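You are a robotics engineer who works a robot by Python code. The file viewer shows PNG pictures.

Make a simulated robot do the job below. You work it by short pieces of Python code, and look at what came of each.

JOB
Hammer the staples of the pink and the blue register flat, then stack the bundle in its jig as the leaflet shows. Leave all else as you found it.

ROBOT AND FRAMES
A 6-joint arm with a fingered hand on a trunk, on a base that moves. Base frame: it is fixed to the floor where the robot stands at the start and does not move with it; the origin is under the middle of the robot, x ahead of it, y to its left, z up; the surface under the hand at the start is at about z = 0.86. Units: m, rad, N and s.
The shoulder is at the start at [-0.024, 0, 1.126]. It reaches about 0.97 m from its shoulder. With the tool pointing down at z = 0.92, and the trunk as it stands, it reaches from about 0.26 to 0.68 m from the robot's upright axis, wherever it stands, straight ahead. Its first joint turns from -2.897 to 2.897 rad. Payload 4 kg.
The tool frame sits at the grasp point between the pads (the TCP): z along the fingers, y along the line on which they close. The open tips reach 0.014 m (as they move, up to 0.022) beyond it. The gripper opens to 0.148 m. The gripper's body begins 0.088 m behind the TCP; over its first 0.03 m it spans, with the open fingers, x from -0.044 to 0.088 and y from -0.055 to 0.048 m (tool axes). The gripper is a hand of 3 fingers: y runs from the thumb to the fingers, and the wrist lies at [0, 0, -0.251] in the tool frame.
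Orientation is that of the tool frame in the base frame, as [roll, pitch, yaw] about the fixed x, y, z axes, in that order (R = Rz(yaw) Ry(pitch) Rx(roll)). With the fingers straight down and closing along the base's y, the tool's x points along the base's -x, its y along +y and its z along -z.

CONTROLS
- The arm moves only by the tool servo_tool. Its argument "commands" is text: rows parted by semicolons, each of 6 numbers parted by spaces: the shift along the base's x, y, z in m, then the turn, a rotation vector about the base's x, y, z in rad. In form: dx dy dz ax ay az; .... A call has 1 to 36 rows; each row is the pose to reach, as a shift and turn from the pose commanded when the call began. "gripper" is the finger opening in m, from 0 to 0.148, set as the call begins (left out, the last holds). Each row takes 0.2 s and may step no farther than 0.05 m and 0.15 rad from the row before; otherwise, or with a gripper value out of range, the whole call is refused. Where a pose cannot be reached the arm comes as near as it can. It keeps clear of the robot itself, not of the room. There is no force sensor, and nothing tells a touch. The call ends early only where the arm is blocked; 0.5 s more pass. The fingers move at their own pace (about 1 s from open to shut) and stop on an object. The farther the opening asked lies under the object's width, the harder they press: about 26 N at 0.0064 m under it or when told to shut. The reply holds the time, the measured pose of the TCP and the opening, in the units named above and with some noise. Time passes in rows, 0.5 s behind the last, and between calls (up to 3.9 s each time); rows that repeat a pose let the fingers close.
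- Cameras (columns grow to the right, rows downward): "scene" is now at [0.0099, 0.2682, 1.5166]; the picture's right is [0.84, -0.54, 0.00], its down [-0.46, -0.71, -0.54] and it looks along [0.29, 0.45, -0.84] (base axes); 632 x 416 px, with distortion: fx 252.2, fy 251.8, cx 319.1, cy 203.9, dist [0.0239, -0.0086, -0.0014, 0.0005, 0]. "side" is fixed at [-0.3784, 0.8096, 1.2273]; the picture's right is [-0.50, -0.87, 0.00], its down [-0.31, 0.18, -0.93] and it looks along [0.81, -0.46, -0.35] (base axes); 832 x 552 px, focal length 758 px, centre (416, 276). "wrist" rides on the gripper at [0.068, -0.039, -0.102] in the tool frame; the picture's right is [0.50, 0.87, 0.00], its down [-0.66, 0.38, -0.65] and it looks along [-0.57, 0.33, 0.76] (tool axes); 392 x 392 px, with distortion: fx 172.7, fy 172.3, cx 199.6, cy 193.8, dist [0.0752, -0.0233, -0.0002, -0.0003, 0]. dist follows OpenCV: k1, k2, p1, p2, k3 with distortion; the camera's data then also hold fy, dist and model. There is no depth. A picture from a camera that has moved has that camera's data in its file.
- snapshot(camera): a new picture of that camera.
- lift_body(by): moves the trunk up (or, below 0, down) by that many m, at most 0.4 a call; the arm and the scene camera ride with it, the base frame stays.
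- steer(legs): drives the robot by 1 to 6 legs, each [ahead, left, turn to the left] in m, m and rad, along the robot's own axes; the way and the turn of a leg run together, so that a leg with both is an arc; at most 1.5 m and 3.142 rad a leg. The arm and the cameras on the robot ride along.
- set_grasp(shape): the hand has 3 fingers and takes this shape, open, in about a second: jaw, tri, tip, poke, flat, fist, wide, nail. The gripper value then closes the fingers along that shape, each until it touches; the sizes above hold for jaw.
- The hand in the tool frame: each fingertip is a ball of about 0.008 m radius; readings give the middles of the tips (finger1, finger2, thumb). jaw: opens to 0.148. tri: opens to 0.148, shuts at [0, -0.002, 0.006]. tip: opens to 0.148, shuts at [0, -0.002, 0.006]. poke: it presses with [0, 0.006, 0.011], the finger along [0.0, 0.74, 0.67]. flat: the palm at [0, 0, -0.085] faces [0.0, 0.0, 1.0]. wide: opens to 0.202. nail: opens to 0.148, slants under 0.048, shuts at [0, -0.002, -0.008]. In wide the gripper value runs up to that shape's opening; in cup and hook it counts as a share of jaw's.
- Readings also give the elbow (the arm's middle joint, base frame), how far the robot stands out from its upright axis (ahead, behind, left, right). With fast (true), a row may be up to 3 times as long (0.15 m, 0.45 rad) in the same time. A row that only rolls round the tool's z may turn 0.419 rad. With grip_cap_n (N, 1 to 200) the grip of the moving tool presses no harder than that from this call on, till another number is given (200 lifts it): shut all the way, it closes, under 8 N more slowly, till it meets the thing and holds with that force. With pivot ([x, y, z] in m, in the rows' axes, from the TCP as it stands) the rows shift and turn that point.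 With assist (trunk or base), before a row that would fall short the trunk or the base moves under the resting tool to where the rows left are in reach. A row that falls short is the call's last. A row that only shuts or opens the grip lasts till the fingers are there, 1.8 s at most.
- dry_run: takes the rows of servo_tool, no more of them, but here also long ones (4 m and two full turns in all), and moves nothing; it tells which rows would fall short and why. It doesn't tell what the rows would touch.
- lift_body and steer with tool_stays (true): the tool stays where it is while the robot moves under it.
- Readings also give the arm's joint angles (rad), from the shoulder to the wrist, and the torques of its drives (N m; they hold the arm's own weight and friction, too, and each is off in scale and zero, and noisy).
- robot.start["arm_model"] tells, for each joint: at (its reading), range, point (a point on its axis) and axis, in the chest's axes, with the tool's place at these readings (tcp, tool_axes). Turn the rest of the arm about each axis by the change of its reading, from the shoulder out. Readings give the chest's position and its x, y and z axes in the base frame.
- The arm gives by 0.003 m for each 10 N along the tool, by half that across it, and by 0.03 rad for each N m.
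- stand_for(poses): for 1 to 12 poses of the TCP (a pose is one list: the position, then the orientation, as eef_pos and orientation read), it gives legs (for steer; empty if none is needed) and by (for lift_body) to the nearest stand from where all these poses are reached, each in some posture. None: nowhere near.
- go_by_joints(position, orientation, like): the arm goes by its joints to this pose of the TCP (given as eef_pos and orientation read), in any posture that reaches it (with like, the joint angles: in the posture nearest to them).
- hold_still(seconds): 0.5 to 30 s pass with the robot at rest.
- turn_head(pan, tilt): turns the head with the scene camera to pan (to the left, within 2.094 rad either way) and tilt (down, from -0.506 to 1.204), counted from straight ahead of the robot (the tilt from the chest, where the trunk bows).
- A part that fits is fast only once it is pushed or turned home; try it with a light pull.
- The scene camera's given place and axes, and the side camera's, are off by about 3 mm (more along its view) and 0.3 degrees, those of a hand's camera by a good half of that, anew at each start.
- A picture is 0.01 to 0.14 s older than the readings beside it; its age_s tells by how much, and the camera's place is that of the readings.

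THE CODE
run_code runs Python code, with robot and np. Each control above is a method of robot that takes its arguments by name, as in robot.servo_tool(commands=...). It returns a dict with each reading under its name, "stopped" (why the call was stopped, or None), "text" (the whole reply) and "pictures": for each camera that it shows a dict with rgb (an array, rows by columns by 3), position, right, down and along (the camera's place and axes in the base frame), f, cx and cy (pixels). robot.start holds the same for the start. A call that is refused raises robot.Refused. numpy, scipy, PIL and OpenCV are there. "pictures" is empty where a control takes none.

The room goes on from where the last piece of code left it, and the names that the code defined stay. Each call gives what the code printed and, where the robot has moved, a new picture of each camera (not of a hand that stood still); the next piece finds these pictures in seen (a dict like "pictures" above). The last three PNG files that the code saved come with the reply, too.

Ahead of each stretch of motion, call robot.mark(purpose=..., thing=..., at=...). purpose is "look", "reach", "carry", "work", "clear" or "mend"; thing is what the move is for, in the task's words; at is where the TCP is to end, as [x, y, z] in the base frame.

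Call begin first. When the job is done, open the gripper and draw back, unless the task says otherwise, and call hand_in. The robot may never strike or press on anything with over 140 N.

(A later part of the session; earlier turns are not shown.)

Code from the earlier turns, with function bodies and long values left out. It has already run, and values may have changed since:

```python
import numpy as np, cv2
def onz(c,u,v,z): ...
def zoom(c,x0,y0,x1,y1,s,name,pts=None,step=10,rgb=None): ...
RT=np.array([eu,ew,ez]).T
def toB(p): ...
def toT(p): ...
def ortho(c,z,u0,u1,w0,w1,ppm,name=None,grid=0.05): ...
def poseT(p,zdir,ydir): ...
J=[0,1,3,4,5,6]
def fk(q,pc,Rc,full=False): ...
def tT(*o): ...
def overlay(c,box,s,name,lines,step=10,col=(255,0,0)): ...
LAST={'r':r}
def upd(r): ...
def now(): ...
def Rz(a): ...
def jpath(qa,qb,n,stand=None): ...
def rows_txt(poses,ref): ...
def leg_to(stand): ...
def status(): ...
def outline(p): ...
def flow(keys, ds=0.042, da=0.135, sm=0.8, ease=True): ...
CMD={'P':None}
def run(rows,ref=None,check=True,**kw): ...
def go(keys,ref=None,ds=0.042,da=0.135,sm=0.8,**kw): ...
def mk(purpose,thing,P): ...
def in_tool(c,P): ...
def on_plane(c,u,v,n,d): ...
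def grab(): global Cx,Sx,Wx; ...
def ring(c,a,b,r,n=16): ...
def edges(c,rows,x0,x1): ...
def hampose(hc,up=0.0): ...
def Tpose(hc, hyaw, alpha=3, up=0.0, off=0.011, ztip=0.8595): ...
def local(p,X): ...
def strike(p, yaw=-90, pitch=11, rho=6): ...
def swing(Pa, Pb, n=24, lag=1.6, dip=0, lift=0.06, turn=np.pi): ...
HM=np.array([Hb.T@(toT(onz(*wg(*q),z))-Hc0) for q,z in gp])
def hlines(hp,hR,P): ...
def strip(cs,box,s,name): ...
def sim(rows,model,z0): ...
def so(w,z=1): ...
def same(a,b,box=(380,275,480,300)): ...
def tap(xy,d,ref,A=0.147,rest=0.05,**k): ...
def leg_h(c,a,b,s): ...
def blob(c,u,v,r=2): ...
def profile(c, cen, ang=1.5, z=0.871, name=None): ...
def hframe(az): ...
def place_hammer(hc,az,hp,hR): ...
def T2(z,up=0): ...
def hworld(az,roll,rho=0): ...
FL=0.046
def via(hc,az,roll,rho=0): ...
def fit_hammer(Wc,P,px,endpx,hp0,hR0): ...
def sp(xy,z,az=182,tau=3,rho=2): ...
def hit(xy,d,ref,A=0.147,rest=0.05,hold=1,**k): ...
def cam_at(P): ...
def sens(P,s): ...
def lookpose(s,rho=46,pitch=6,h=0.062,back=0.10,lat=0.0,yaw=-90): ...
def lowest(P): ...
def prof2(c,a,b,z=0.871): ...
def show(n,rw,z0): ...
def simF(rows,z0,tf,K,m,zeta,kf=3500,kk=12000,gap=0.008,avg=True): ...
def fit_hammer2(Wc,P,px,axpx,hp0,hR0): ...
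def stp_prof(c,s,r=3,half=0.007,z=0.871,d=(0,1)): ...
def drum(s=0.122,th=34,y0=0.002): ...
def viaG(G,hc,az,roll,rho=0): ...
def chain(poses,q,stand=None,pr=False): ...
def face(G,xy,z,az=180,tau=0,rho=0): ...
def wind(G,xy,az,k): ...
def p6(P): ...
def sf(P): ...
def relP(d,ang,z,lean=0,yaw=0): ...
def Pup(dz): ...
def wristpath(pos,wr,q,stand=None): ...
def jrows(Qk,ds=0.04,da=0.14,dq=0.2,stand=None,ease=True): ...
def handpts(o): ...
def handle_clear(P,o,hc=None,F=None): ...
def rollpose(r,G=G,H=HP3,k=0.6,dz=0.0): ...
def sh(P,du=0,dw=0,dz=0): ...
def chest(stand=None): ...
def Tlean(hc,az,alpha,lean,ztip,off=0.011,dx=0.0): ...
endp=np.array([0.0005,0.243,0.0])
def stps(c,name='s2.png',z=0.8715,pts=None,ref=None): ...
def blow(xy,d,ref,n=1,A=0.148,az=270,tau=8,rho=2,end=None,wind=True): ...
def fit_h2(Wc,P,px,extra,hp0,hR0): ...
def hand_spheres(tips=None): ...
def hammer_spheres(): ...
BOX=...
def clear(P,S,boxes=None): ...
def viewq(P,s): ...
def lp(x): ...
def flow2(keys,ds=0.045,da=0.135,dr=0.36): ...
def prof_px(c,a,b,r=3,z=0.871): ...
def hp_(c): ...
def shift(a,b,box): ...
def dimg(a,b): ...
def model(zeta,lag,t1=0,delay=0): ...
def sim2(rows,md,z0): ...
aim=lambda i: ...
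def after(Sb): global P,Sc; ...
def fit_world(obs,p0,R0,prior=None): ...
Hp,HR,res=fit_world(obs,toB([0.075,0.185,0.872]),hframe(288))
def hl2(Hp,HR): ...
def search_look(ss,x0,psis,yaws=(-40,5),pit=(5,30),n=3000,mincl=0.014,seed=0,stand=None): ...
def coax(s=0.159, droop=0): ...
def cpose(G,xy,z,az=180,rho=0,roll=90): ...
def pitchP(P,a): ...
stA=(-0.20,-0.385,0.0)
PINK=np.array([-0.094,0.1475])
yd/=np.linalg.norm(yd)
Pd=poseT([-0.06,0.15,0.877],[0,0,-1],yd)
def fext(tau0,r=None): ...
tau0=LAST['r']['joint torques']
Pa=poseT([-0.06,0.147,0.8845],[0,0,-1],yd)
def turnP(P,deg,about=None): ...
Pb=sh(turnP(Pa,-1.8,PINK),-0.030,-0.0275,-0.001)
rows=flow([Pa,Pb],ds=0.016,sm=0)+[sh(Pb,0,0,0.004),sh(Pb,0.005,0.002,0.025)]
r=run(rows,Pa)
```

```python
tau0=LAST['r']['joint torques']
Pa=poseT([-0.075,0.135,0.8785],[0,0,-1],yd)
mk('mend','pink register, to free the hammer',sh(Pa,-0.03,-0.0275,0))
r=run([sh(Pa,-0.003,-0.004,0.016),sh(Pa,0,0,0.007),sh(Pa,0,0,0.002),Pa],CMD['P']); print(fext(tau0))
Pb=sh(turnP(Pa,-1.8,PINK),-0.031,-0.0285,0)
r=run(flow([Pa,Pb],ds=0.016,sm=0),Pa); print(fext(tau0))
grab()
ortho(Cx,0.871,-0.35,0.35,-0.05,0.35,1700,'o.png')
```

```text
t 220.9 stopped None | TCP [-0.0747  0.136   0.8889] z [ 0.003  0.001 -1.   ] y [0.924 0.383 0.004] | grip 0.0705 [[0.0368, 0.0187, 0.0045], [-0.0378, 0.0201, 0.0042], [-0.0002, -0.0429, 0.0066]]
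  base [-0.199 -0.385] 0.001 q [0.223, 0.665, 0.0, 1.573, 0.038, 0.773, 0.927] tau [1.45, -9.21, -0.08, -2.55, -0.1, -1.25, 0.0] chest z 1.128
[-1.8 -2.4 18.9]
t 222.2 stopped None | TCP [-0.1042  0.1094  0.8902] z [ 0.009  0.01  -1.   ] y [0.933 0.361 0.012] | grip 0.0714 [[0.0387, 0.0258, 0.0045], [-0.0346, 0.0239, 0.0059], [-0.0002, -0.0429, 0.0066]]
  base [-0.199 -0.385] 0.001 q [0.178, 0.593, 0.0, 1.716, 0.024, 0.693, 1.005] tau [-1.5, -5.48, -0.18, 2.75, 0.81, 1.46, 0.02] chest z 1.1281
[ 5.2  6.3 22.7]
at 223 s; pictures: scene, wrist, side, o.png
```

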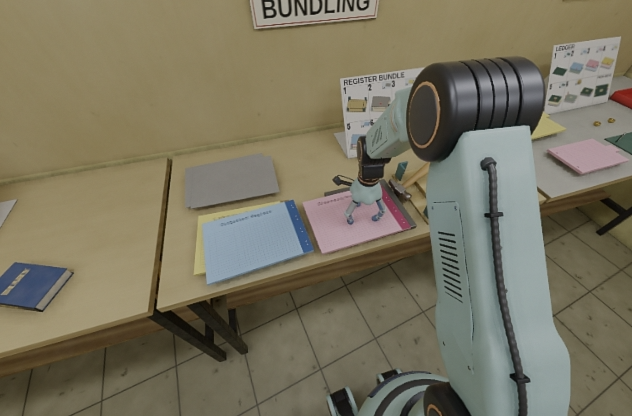

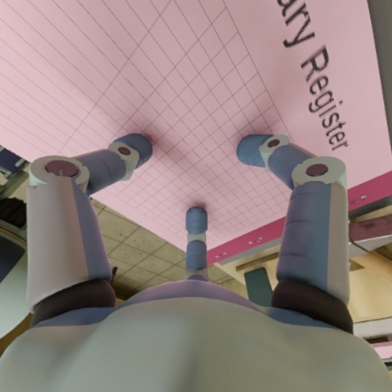

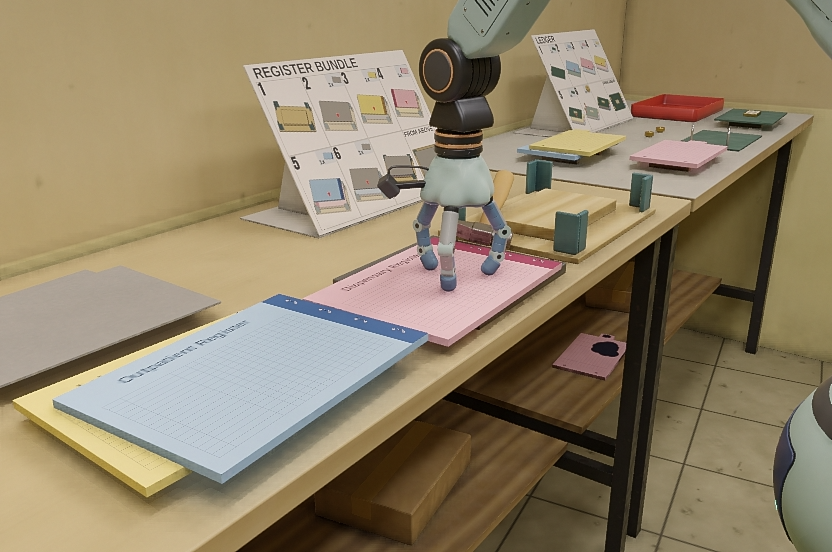

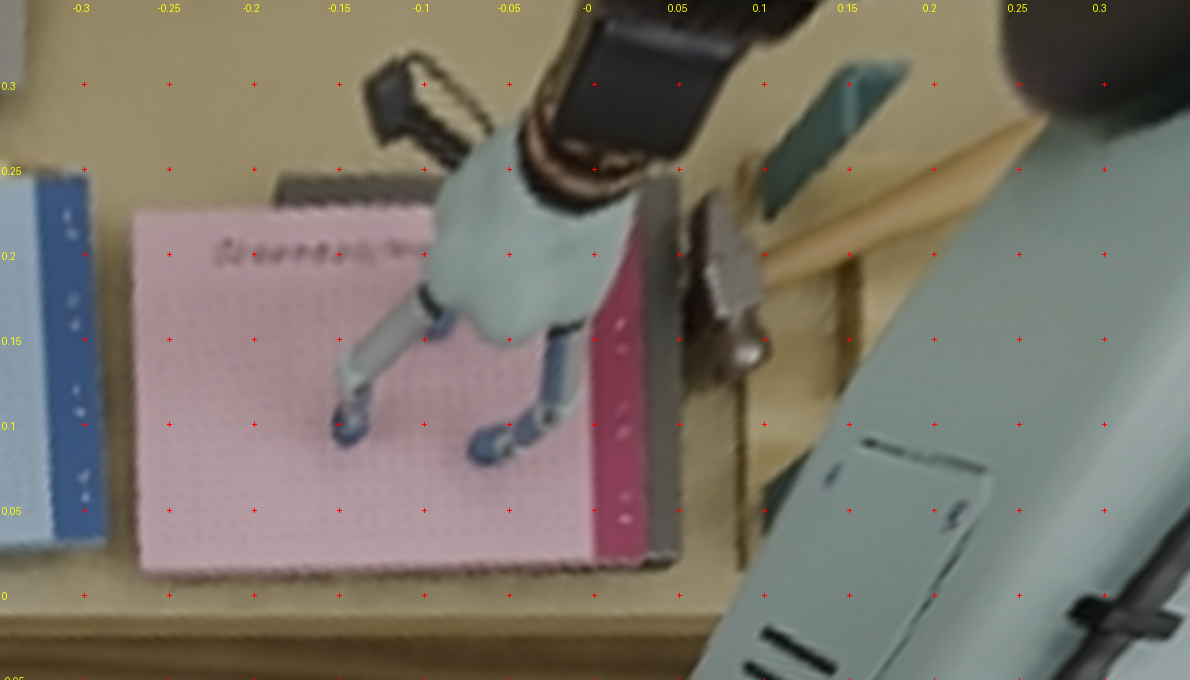

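```python
def hand_open(o):
    r=0.008+o/2; k=0.05+0.30*o/2; S=[]
    for d in (np.array([0.866,0.5]),np.array([-0.866,0.5]),np.array([0,-1.])):
        for a,z,rad in ((r,0.006,0.0095),(r+0.008,-0.008,0.0105),((r+k)/2+0.003,-0.018,0.0105),(k,-0.036,0.012),((k+0.037)/2,-0.063,0.012),(0.037,-0.09,0.012)): S.append([*(d*a),z,rad])
    return np.r_[np.array(S),hand_spheres()[24:]]
for k in('hh','hd1','hd2'): BOX.pop(k,None)
BOX['pink']=(-0.272,0.031,0.012,0.228,0.871); BOX['plate']=(-0.183,0.055,0.028,0.256,0.862)
hc=toT(Hp)[:2]; az=360-np.degrees(np.arctan2(0.923,0.359)); print(az)
Tg=Tlean(hc,az,-4,-2,0.8745)
for o in (0.05,0.03): print(clear(Tg,hand_open(o)),clear(Tg,hand_open(o),{k:v for k,v in BOX.items() if k[0]=='p' and k[1] in 'FN'}))
Tpre=(Tg[0]-Tg[1][:,2]*0.035,Tg[1])
rows=[sh(Pb,0.001,0.001,0.008)]+flow([sh(Pb,0.001,0.001,0.008),sh(Pb,0.015,0.006,0.045),sh(Tpre,-0.015,-0.003,0.012),Tpre],ds=0.042,sm=0.5)
print(len(rows),min(clear(p,hand_open(0.06))[0] for p in rows[1:]))
mk('mend','hammer',Tg)
r=run(rows[:2],Pb); r=run(rows[2:],CMD['P'],gripper=0.05)
grab()
overlay(Wx,(80,60,392,330),4,'w.png',hl2(Hp,HR),step=20)
overlay(Sx,(420,135,600,275),7,'s.png',hl2(Hp,HR))
```

```text
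291.2535010516233
[(0.0007, 'pFLa', 3), (0.0019, 'plate', 12)] [(0.0007, 'pFLa', 3), (0.0181, 'pFLb', 3)]
[(0.0011, 'pFLa', 3), (0.004, 'plate', 12)] [(0.0011, 'pFLa', 3), (0.0209, 'pFLb', 3)]
8 (0.0068, 'pFLa', 1)
t 223.4 stopped None | TCP [-0.0965  0.111   0.9061] z [ 0.    -0.002 -1.   ] y [ 0.934  0.358 -0.001] | grip 0.0691 [[0.0373, 0.0212, 0.0062], [-0.0381, 0.02, 0.0062], [-0.0006, -0.0437, 0.0055]]
  base [-0.199 -0.385] 0.001 q [0.197, 0.572, 0.0, 1.691, 0.04, 0.749, 0.979] tau [0.73, -17.96, -0.3, -6.32, 0.02, -0.09, -0.06] chest z 1.1283
t 225.2 stopped None | TCP [0.0837 0.1753 0.9188] z [ 0.004  0.073 -0.997] y [0.933 0.358 0.031] | grip 0.05 [[0.0285, 0.0151, 0.0039], [-0.028, 0.0163, 0.0061], [0.0, -0.0332, 0.0064]]
  base [-0.199 -0.385] 0.001 q [0.466, 0.806, 0.0, 1.203, 0.108, 0.948, 0.679] tau [1.27, -22.35, -0.21, -7.23, -0.08, -0.2, 0.03] chest z 1.1284
at 225 s; pictures: scene, wrist, side, w.png, s.png
```

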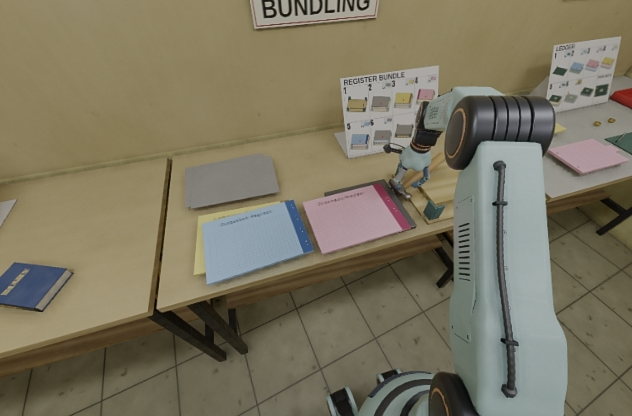

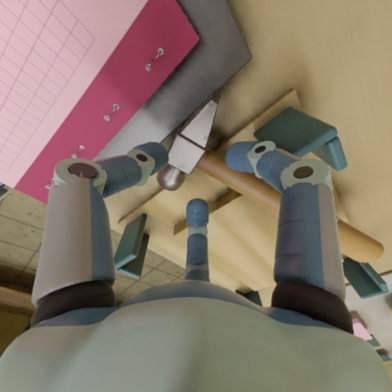

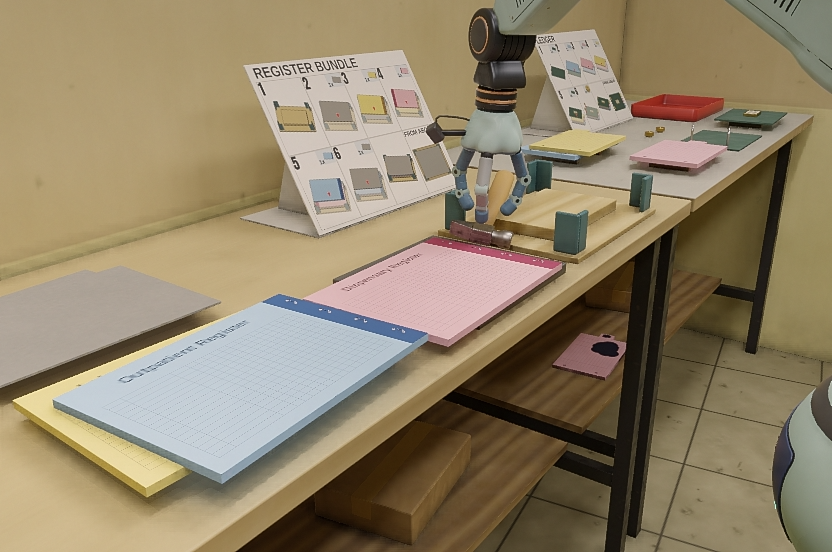

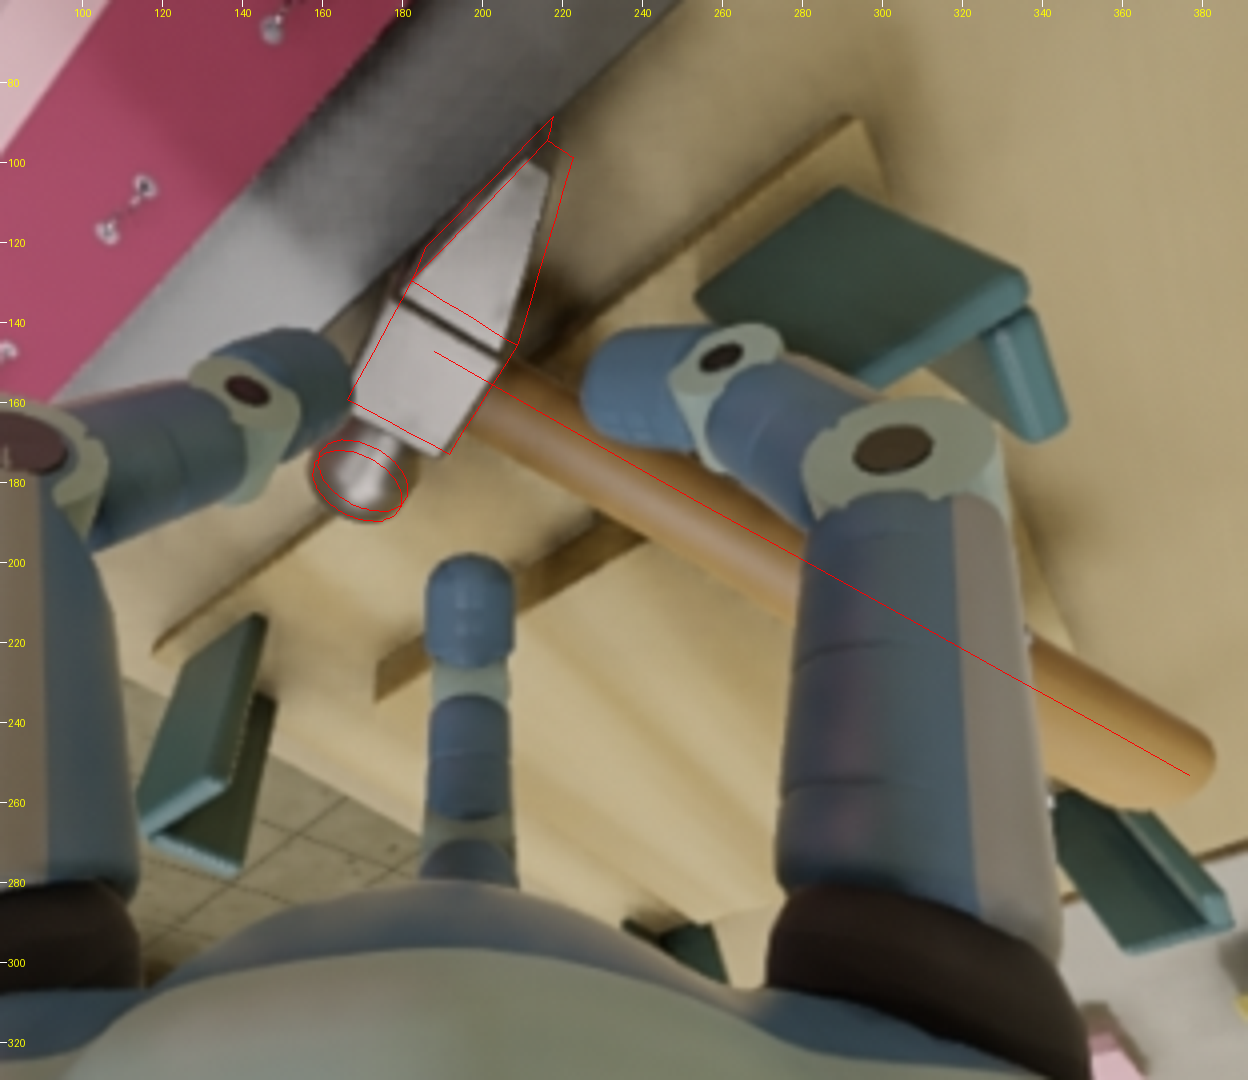

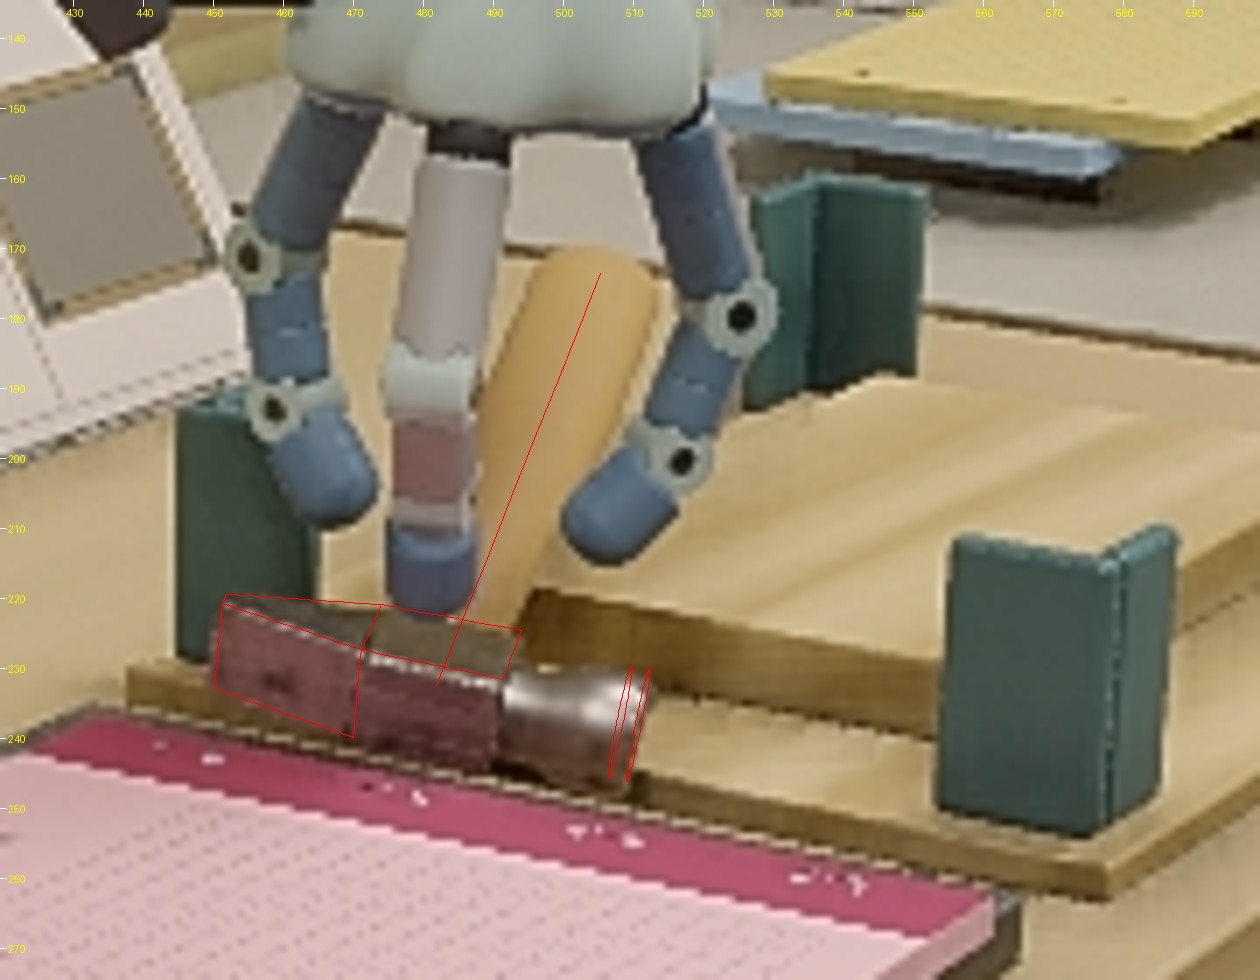

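```python
obs=[(Sx,HM[0],(473.1,228.1),.7),(Sx,HM[1],(474,221.6),.7),(Sx,HM[2],(493.9,225.3),.7),(Sx,HM[3],(491.4,231.4),.7),(Sx,HM[4],(451.7,221.3),.7),(Sx,endp,(505,176.4),.7)]
obs+=[(Wx,HM[i],q,1) for i,q in enumerate([(179.5,134.3),(205.5,150),(190.5,175),(167,162.5),(211.8,99.3),(217.3,103.3)])]+[(Wx,endp,(376,250),.5)]
Hp,HR,res=fit_world(obs,Hp,HR); print(toT(Hp).round(4),(RT.T@HR).round(3),res)
for px,z in [((253.8,134.5),0.854),((289.5,106.5),0.854),((336,131),0.918),((262,60),0.862),((160,142),0.862)]: print(toT(onz(Wx,*px,z)).round(4))
print(tT((Wx,336,131),(Sx,445.3,193)))
for px in [(147.5,66.5),(106,117.5),(115.5,106)]: print(toT(onz(Wx,*blob(Wx,*px,2),0.871)).round(4))
print(toT(CMD['P'][0]),toT(now()[0]))
```

```text
[0.0731 0.173  0.876 ] [[ 0.405  0.912 -0.063]
 [-0.896  0.382 -0.224]
 [-0.18   0.147  0.972]] [ 0.4 -0.3  1.5 -0.4  1.5  0.1  1.7  0.9  1.4 -0.8 -1.4 -0.8  0.1 -0.6
  0.9 -0.8  0.3  0.3 -1.6 -0.3 -0.3 -0.2  1.  -0.1 -0.7  0. ]
[0.1116 0.2274 0.854 ]
[0.11   0.2634 0.854 ]
[0.1096 0.2624 0.918 ]
[0.062  0.2564 0.862 ]
[0.0558 0.1548 0.862 ]
(array([0.1075, 0.264 , 0.9186]), [[2.8, -4.1], [1.5, -0.2]])
[0.0134 0.1915 0.871 ]
[0.0147 0.1409 0.871 ]
[0.014  0.1533 0.871 ]
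[0.08283228 0.17618957 0.91537509] [0.08372975 0.17532684 0.9188    ]
at 225 s; pictures: none, as the robot has not moved
```

```python
BOX['pFLa']=(0.108,0.1145,0.225,0.27,0.918); BOX['pFLb']=(0.108,0.15,0.26,0.27,0.918)
hc=toT(Hp)[:2]; az=270+np.degrees(np.arctan2(0.382,0.912))
Tg=Tlean(hc,az,-6,-2,0.8745); print(clear(Tg,hand_open(0.05)))
Tc=sh(Tg,-0.001,0.0005,-0.003)
tau0=LAST['r']['joint torques']
r=run(flow([CMD['P'],Tc],ds=0.014,sm=0),CMD['P']); print(fext(tau0),toT(Tg[0]).round(4))
P=now(); print([toT(P[0]+P[1]@np.array(t)).round(4) for t in LAST['r']['fingertips']])
grab(); overlay(Wx,(80,60,392,330),4,'w.png',hl2(Hp,HR),step=20); zoom(Sx,420,155,600,275,7,'s.png')
```

```text
[(0.0019, 'plate', 12), (0.0055, 'pFLa', 3)]
t 226.3 stopped None | TCP [0.0828 0.1762 0.8817] z [-0.011  0.105 -0.994] y [0.922 0.386 0.03 ] | grip 0.0507 [[0.0285, 0.0151, 0.0039], [-0.028, 0.0163, 0.0061], [0.0, -0.0321, 0.0065]]
  base [-0.199 -0.385] 0.001 q [0.473, 0.852, 0.0, 1.234, 0.157, 0.855, 0.607] tau [1.25, -18.95, -0.12, -6.39, 0.08, -0.39, -0.04] chest z 1.1282
[-1.1 -1.8  5.9] [0.0833 0.1765 0.8805]
[array([0.0857, 0.2086, 0.8812]), array([0.1086, 0.1575, 0.8733]), array([0.0531, 0.1645, 0.8743])]
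at 226 s; pictures: scene, wrist, side, w.png, s.png
```

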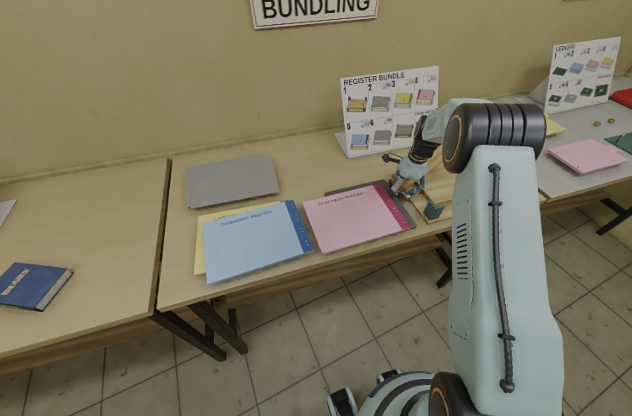

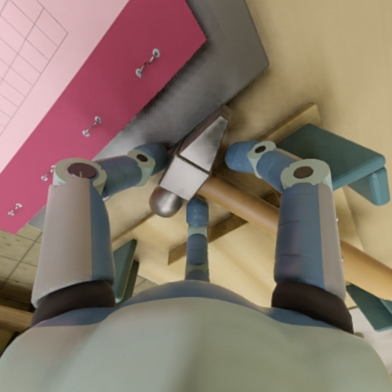

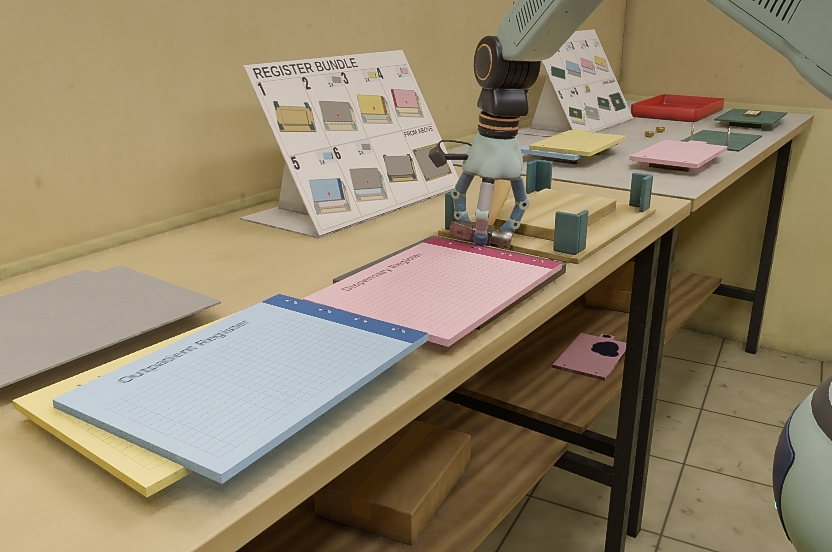

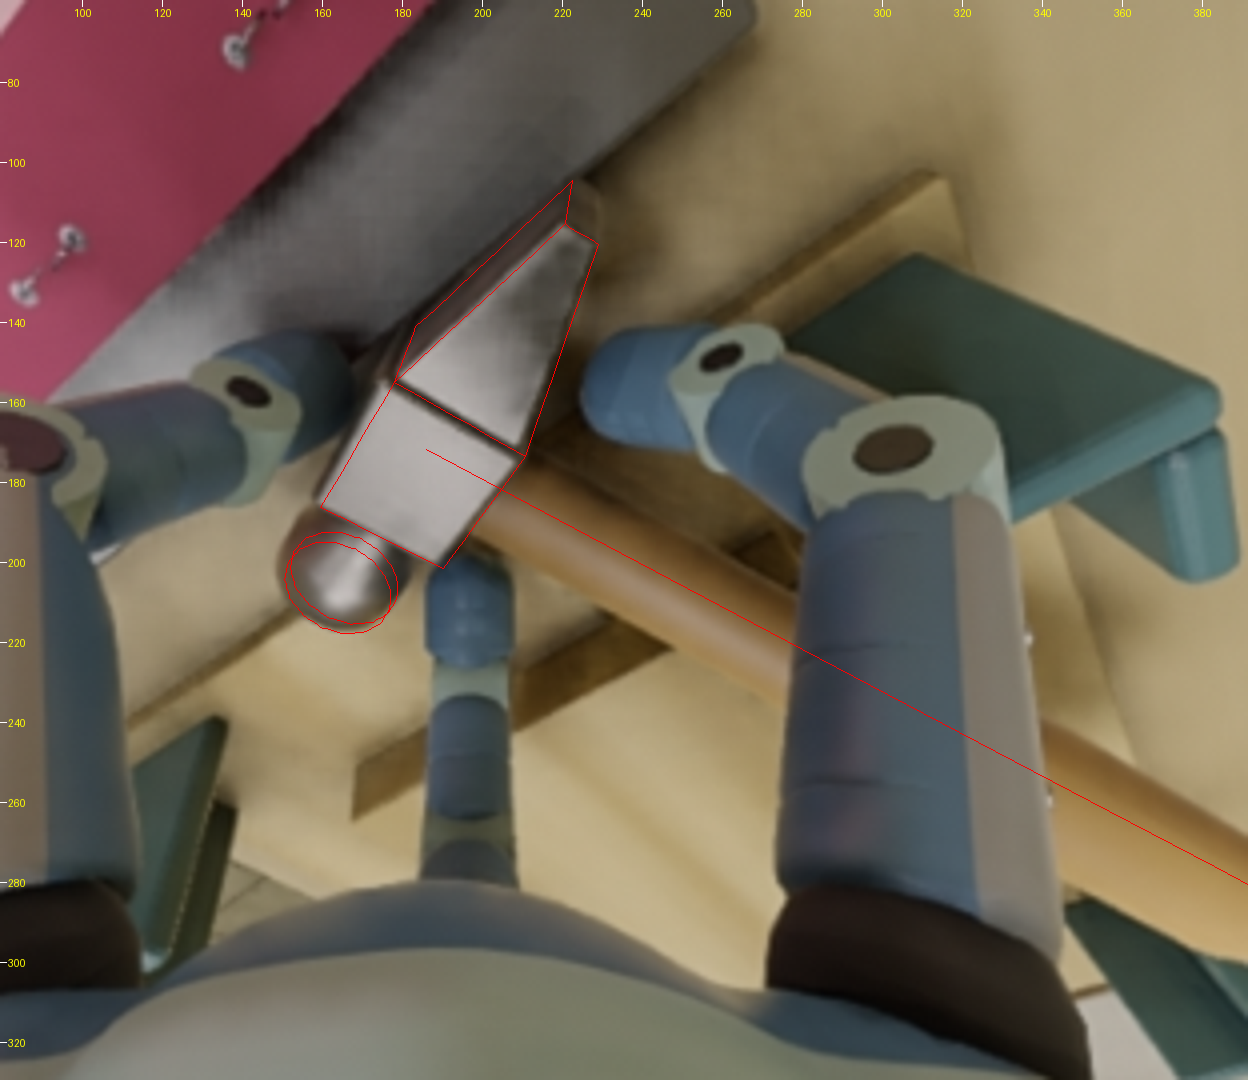

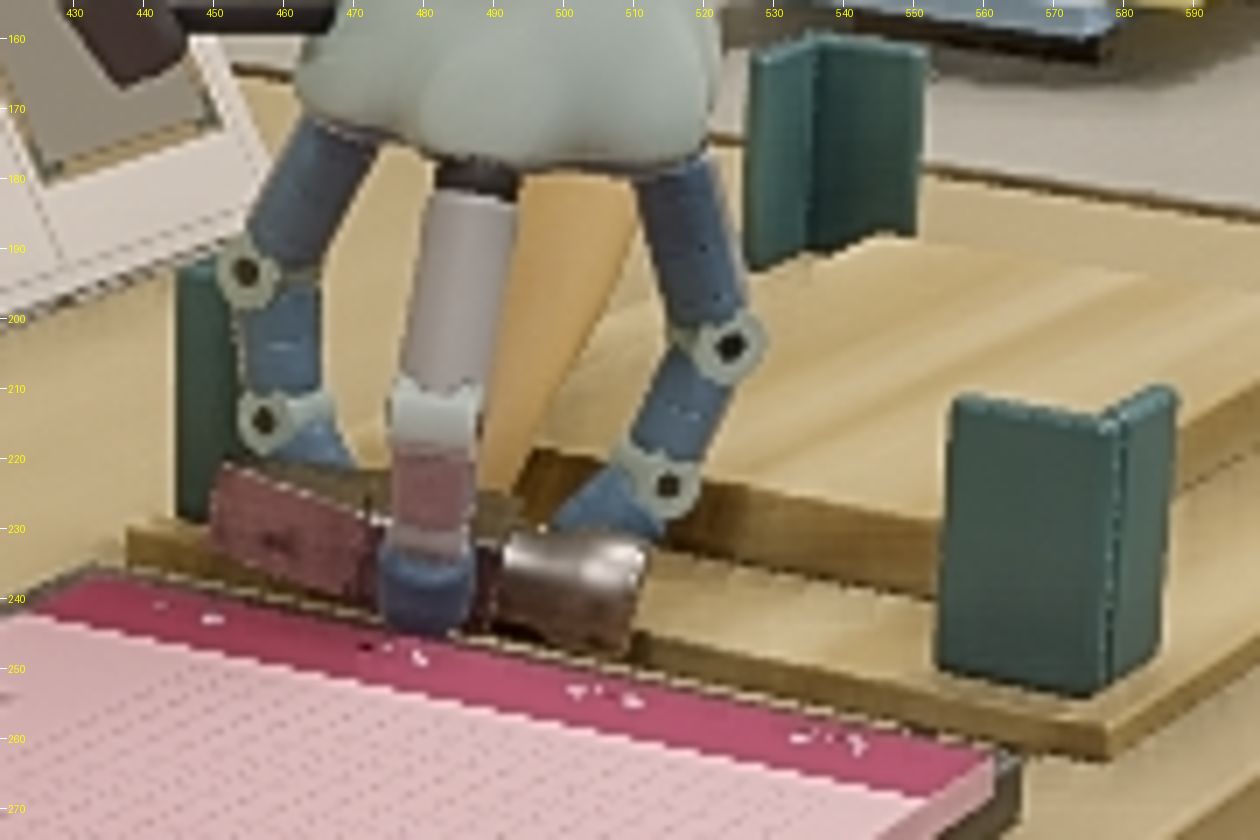

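```python
Tc2=sh(Tc,0,0,0.001)
r=run([Tc2],Tc,gripper=0.022)
Tu=sh(Tc2,-0.012,-0.008,0.04)
r=run(flow([Tc2,sh(Tc2,-0.001,-0.001,0.012),Tu],ds=0.018,sm=0.3),Tc2)
grab(); zoom(Wx,130,90,392,310,4,'w.png'); zoom(Sx,420,135,600,275,7,'s.png')
```

```text
t 226.9 stopped None | TCP [0.0824 0.1758 0.8817] z [-0.013  0.104 -0.994] y [0.923 0.384 0.028] | grip 0.0348 [[0.0222, 0.0129, 0.0067], [-0.0214, 0.0119, 0.0054], [-0.0006, -0.0268, 0.0059]]
  base [-0.199 -0.385] 0.001 q [0.473, 0.85, 0.0, 1.236, 0.161, 0.857, 0.606] tau [2.19, -19.43, -0.21, -6.44, -0.29, -0.31, 0.02] chest z 1.1281
t 228.3 stopped None | TCP [0.0711 0.1684 0.92  ] z [-0.011  0.107 -0.994] y [0.923 0.384 0.031] | grip 0.0392 [[0.0182, 0.0126, 0.0032], [-0.0177, 0.0118, 0.0037], [0.0001, -0.0246, 0.0037]]
  base [-0.199 -0.385] 0.001 q [0.464, 0.756, 0.0, 1.302, 0.152, 0.878, 0.623] tau [1.93, -24.35, -0.21, -9.26, -0.07, -0.35, -0.01] chest z 1.1282
at 228 s; pictures: scene, wrist, side, w.png, s.png
```

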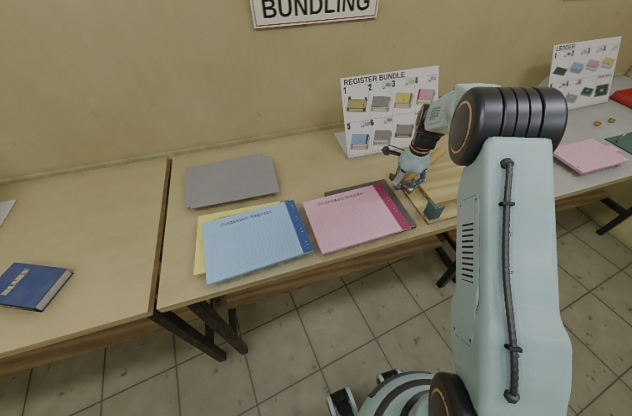

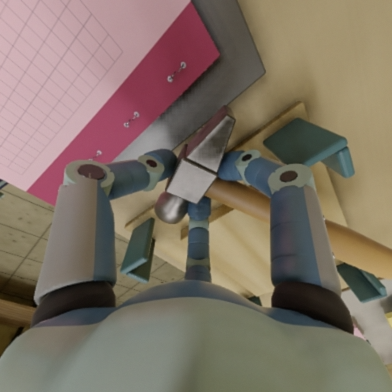

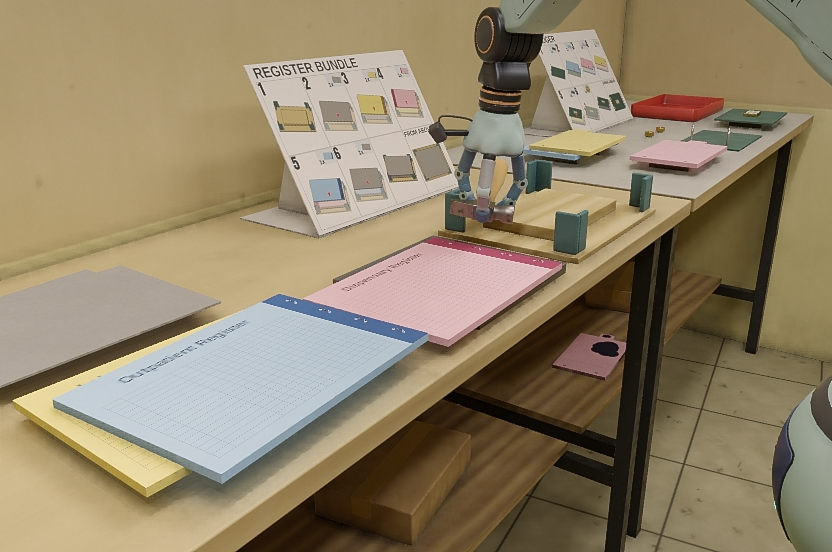

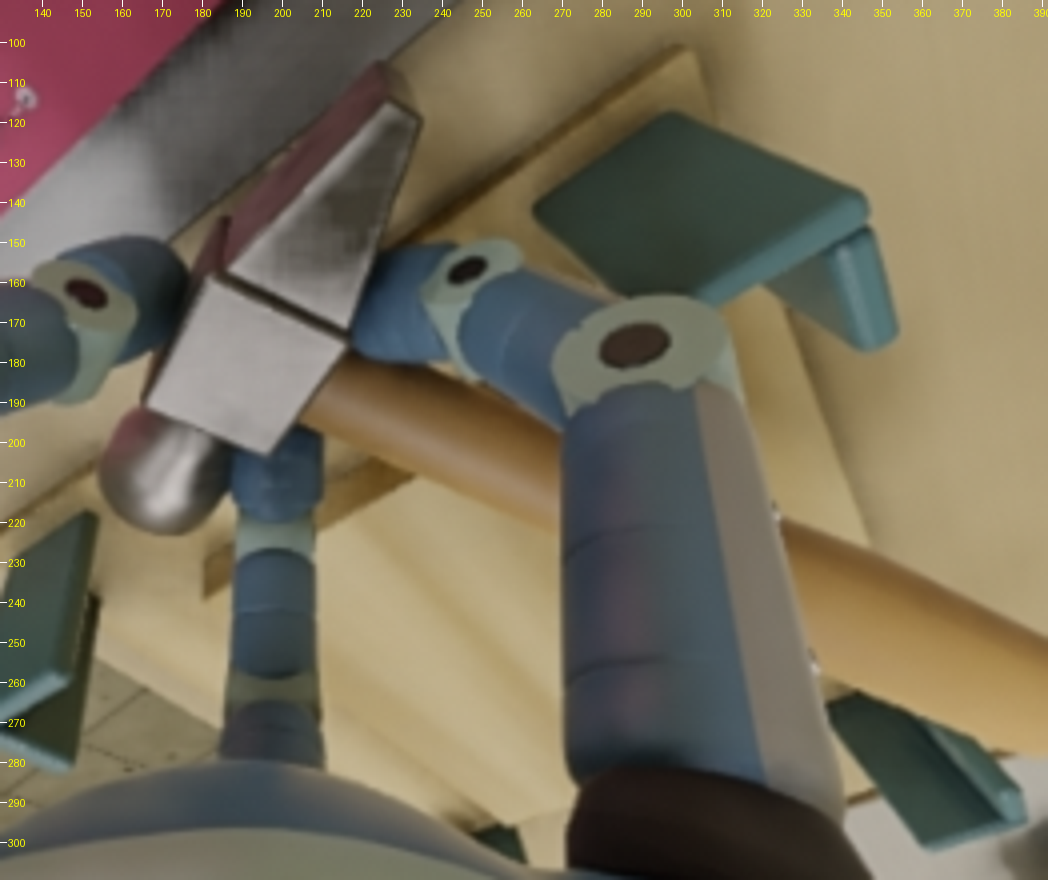

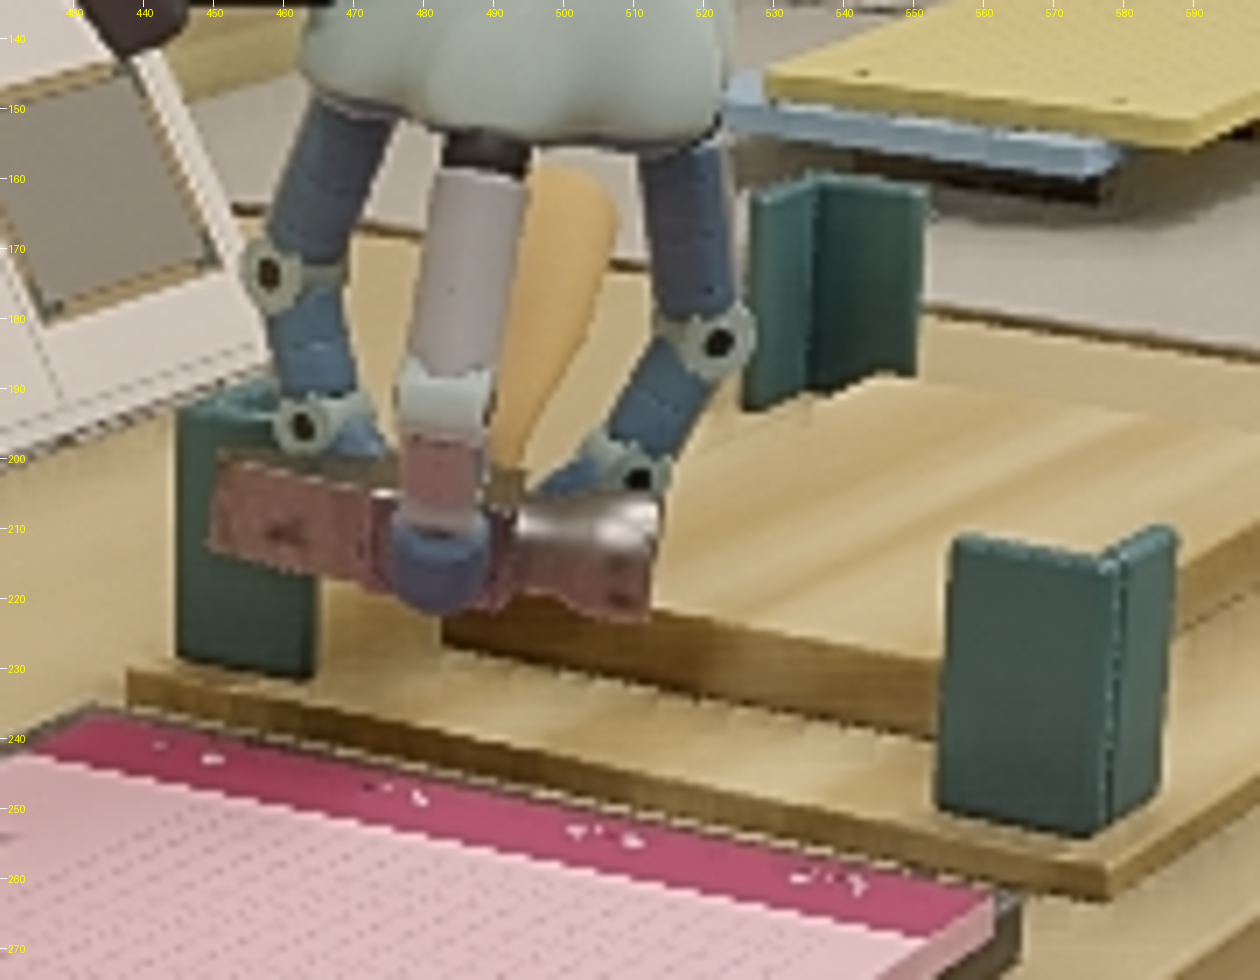

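```python
P=now()
px=[(183.8,159),(217.5,175.8),(197.5,204),(166.5,191.5),(227.5,114.3),(235.5,120),(224.5,105),(186,143.8)]
hp,hR,res=fit_h2(Wx,P,px,[(Sx,endp,(500,165.5)),(Sx,(FL,0,0),(512.5,214))],np.array([0,-0.005,0.003]),np.diag([-1.,1,-1]))
print(hp.round(4),hR.round(3),res)
HC=[-0.05,0.137]
Plow=via([HC[0],HC[1],0.8835],180,0)
print([toT(Plow[0]+Plow[1]@np.array(t)).round(4) for t in LAST['r']['fingertips']])
Pover=sh(Plow,0,0,0.018)
rows=flow([CMD['P'],via([0.035,0.158,0.95],283,0),via([-0.03,0.142,0.955],225,0),via([-0.048,0.137,0.925],188,0),Pover],ds=0.04,da=0.145,sm=0.6)
Q,e=chain(rows,np.array(LAST['r']['joint angles'])); print(len(rows),e,Q[-1].round(2))
print([clear(p,hammer_spheres())[0] for p in rows])
overlay(Wx,(130,90,392,310),4,'w.png',hl2(P[0]+P[1]@hp,P[1]@hR))
```

```text
[ 0.0013 -0.0081  0.0043] [[-0.998  0.052 -0.025]
 [ 0.052  0.998 -0.032]
 [ 0.024 -0.033 -0.999]] [ 0.5 -0.6  0.3 -1.4 -0.3  0.4 -1.1  0.4 -0.1  1.1  0.4 -0.   0.2 -0.2
  0.   0.4  0.4 -1.   0.4 -1.2 -0.4  1.2  0.5]
[array([-0.0342,  0.1154,  0.8835]), array([-0.07  ,  0.1181,  0.8839]), array([-0.0504,  0.1535,  0.8846])]
16 2.5213995428955723e-07 [0.29 0.62 0.   1.6  0.1  0.77 2.84]
[(0.0201, 'pFLa', 3), (0.0357, 'pFLa', 3), (0.0498, 'pFLa', 4), (0.0621, 'plat', 6), (0.055, 'pNLa', 5), (0.039, 'pNLa', 6), (0.0243, 'pNLa', 6), (0.0209, 'pNLa', 6), (0.0212, 'pNLa', 8), (0.0267, 'pNLa', 8), (0.044, 'pNLa', 8), (0.0544, 'pink', 0), (0.048, 'pink', 0), (0.0402, 'pink', 0), (0.0249, 'pink', 0), (0.0155, 'pink', 0)]
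at 228 s; pictures: w.png
```

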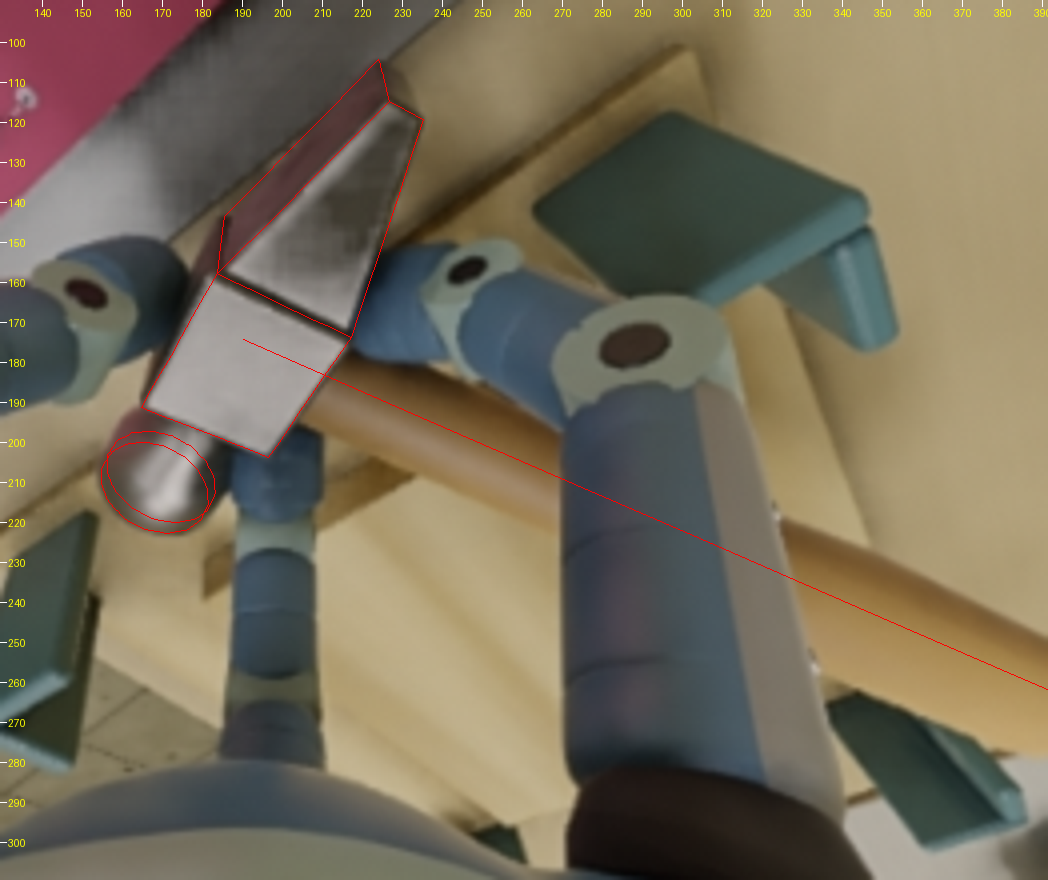

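```python
rows=flow([CMD['P'],via([0.035,0.158,0.955],283,0),via([-0.03,0.142,0.963],225,0),via([-0.048,0.137,0.928],188,0),Pover],ds=0.04,da=0.145,sm=0.6)
mk('mend','hammer',Plow)
r=run(rows,CMD['P'])
grab(); P=now()
overlay(Wx,(60,60,392,330),3,'w.png',hl2(P[0]+P[1]@hp,P[1]@hR),step=20)
overlay(Sx,(400,200,680,330),4,'s.png',hl2(P[0]+P[1]@hp,P[1]@hR),step=20)
print(toT(P[0]+P[1]@hp).round(4),toT(P[0]+P[1]@(hp+0.243*hR[:,1])).round(4))
```

```text
t 232.0 stopped None | TCP [-0.0521  0.131   0.9068] z [-0.022  0.04  -0.999] y [-0.054 -0.998 -0.039] | grip 0.0391 [[0.0187, 0.011, 0.0035], [-0.0173, 0.0103, 0.0042], [0.0001, -0.0267, 0.0042]]
  base [-0.199 -0.385] 0.001 q [0.283, 0.618, 0.0, 1.604, 0.098, 0.761, 2.841] tau [1.25, -20.99, -0.18, -7.51, -0.08, -0.05, -0.05] chest z 1.1282
[-0.0504  0.1392  0.9028] [-0.0508 -0.1038  0.9012]
at 232 s; pictures: scene, wrist, side, w.png, s.png
```

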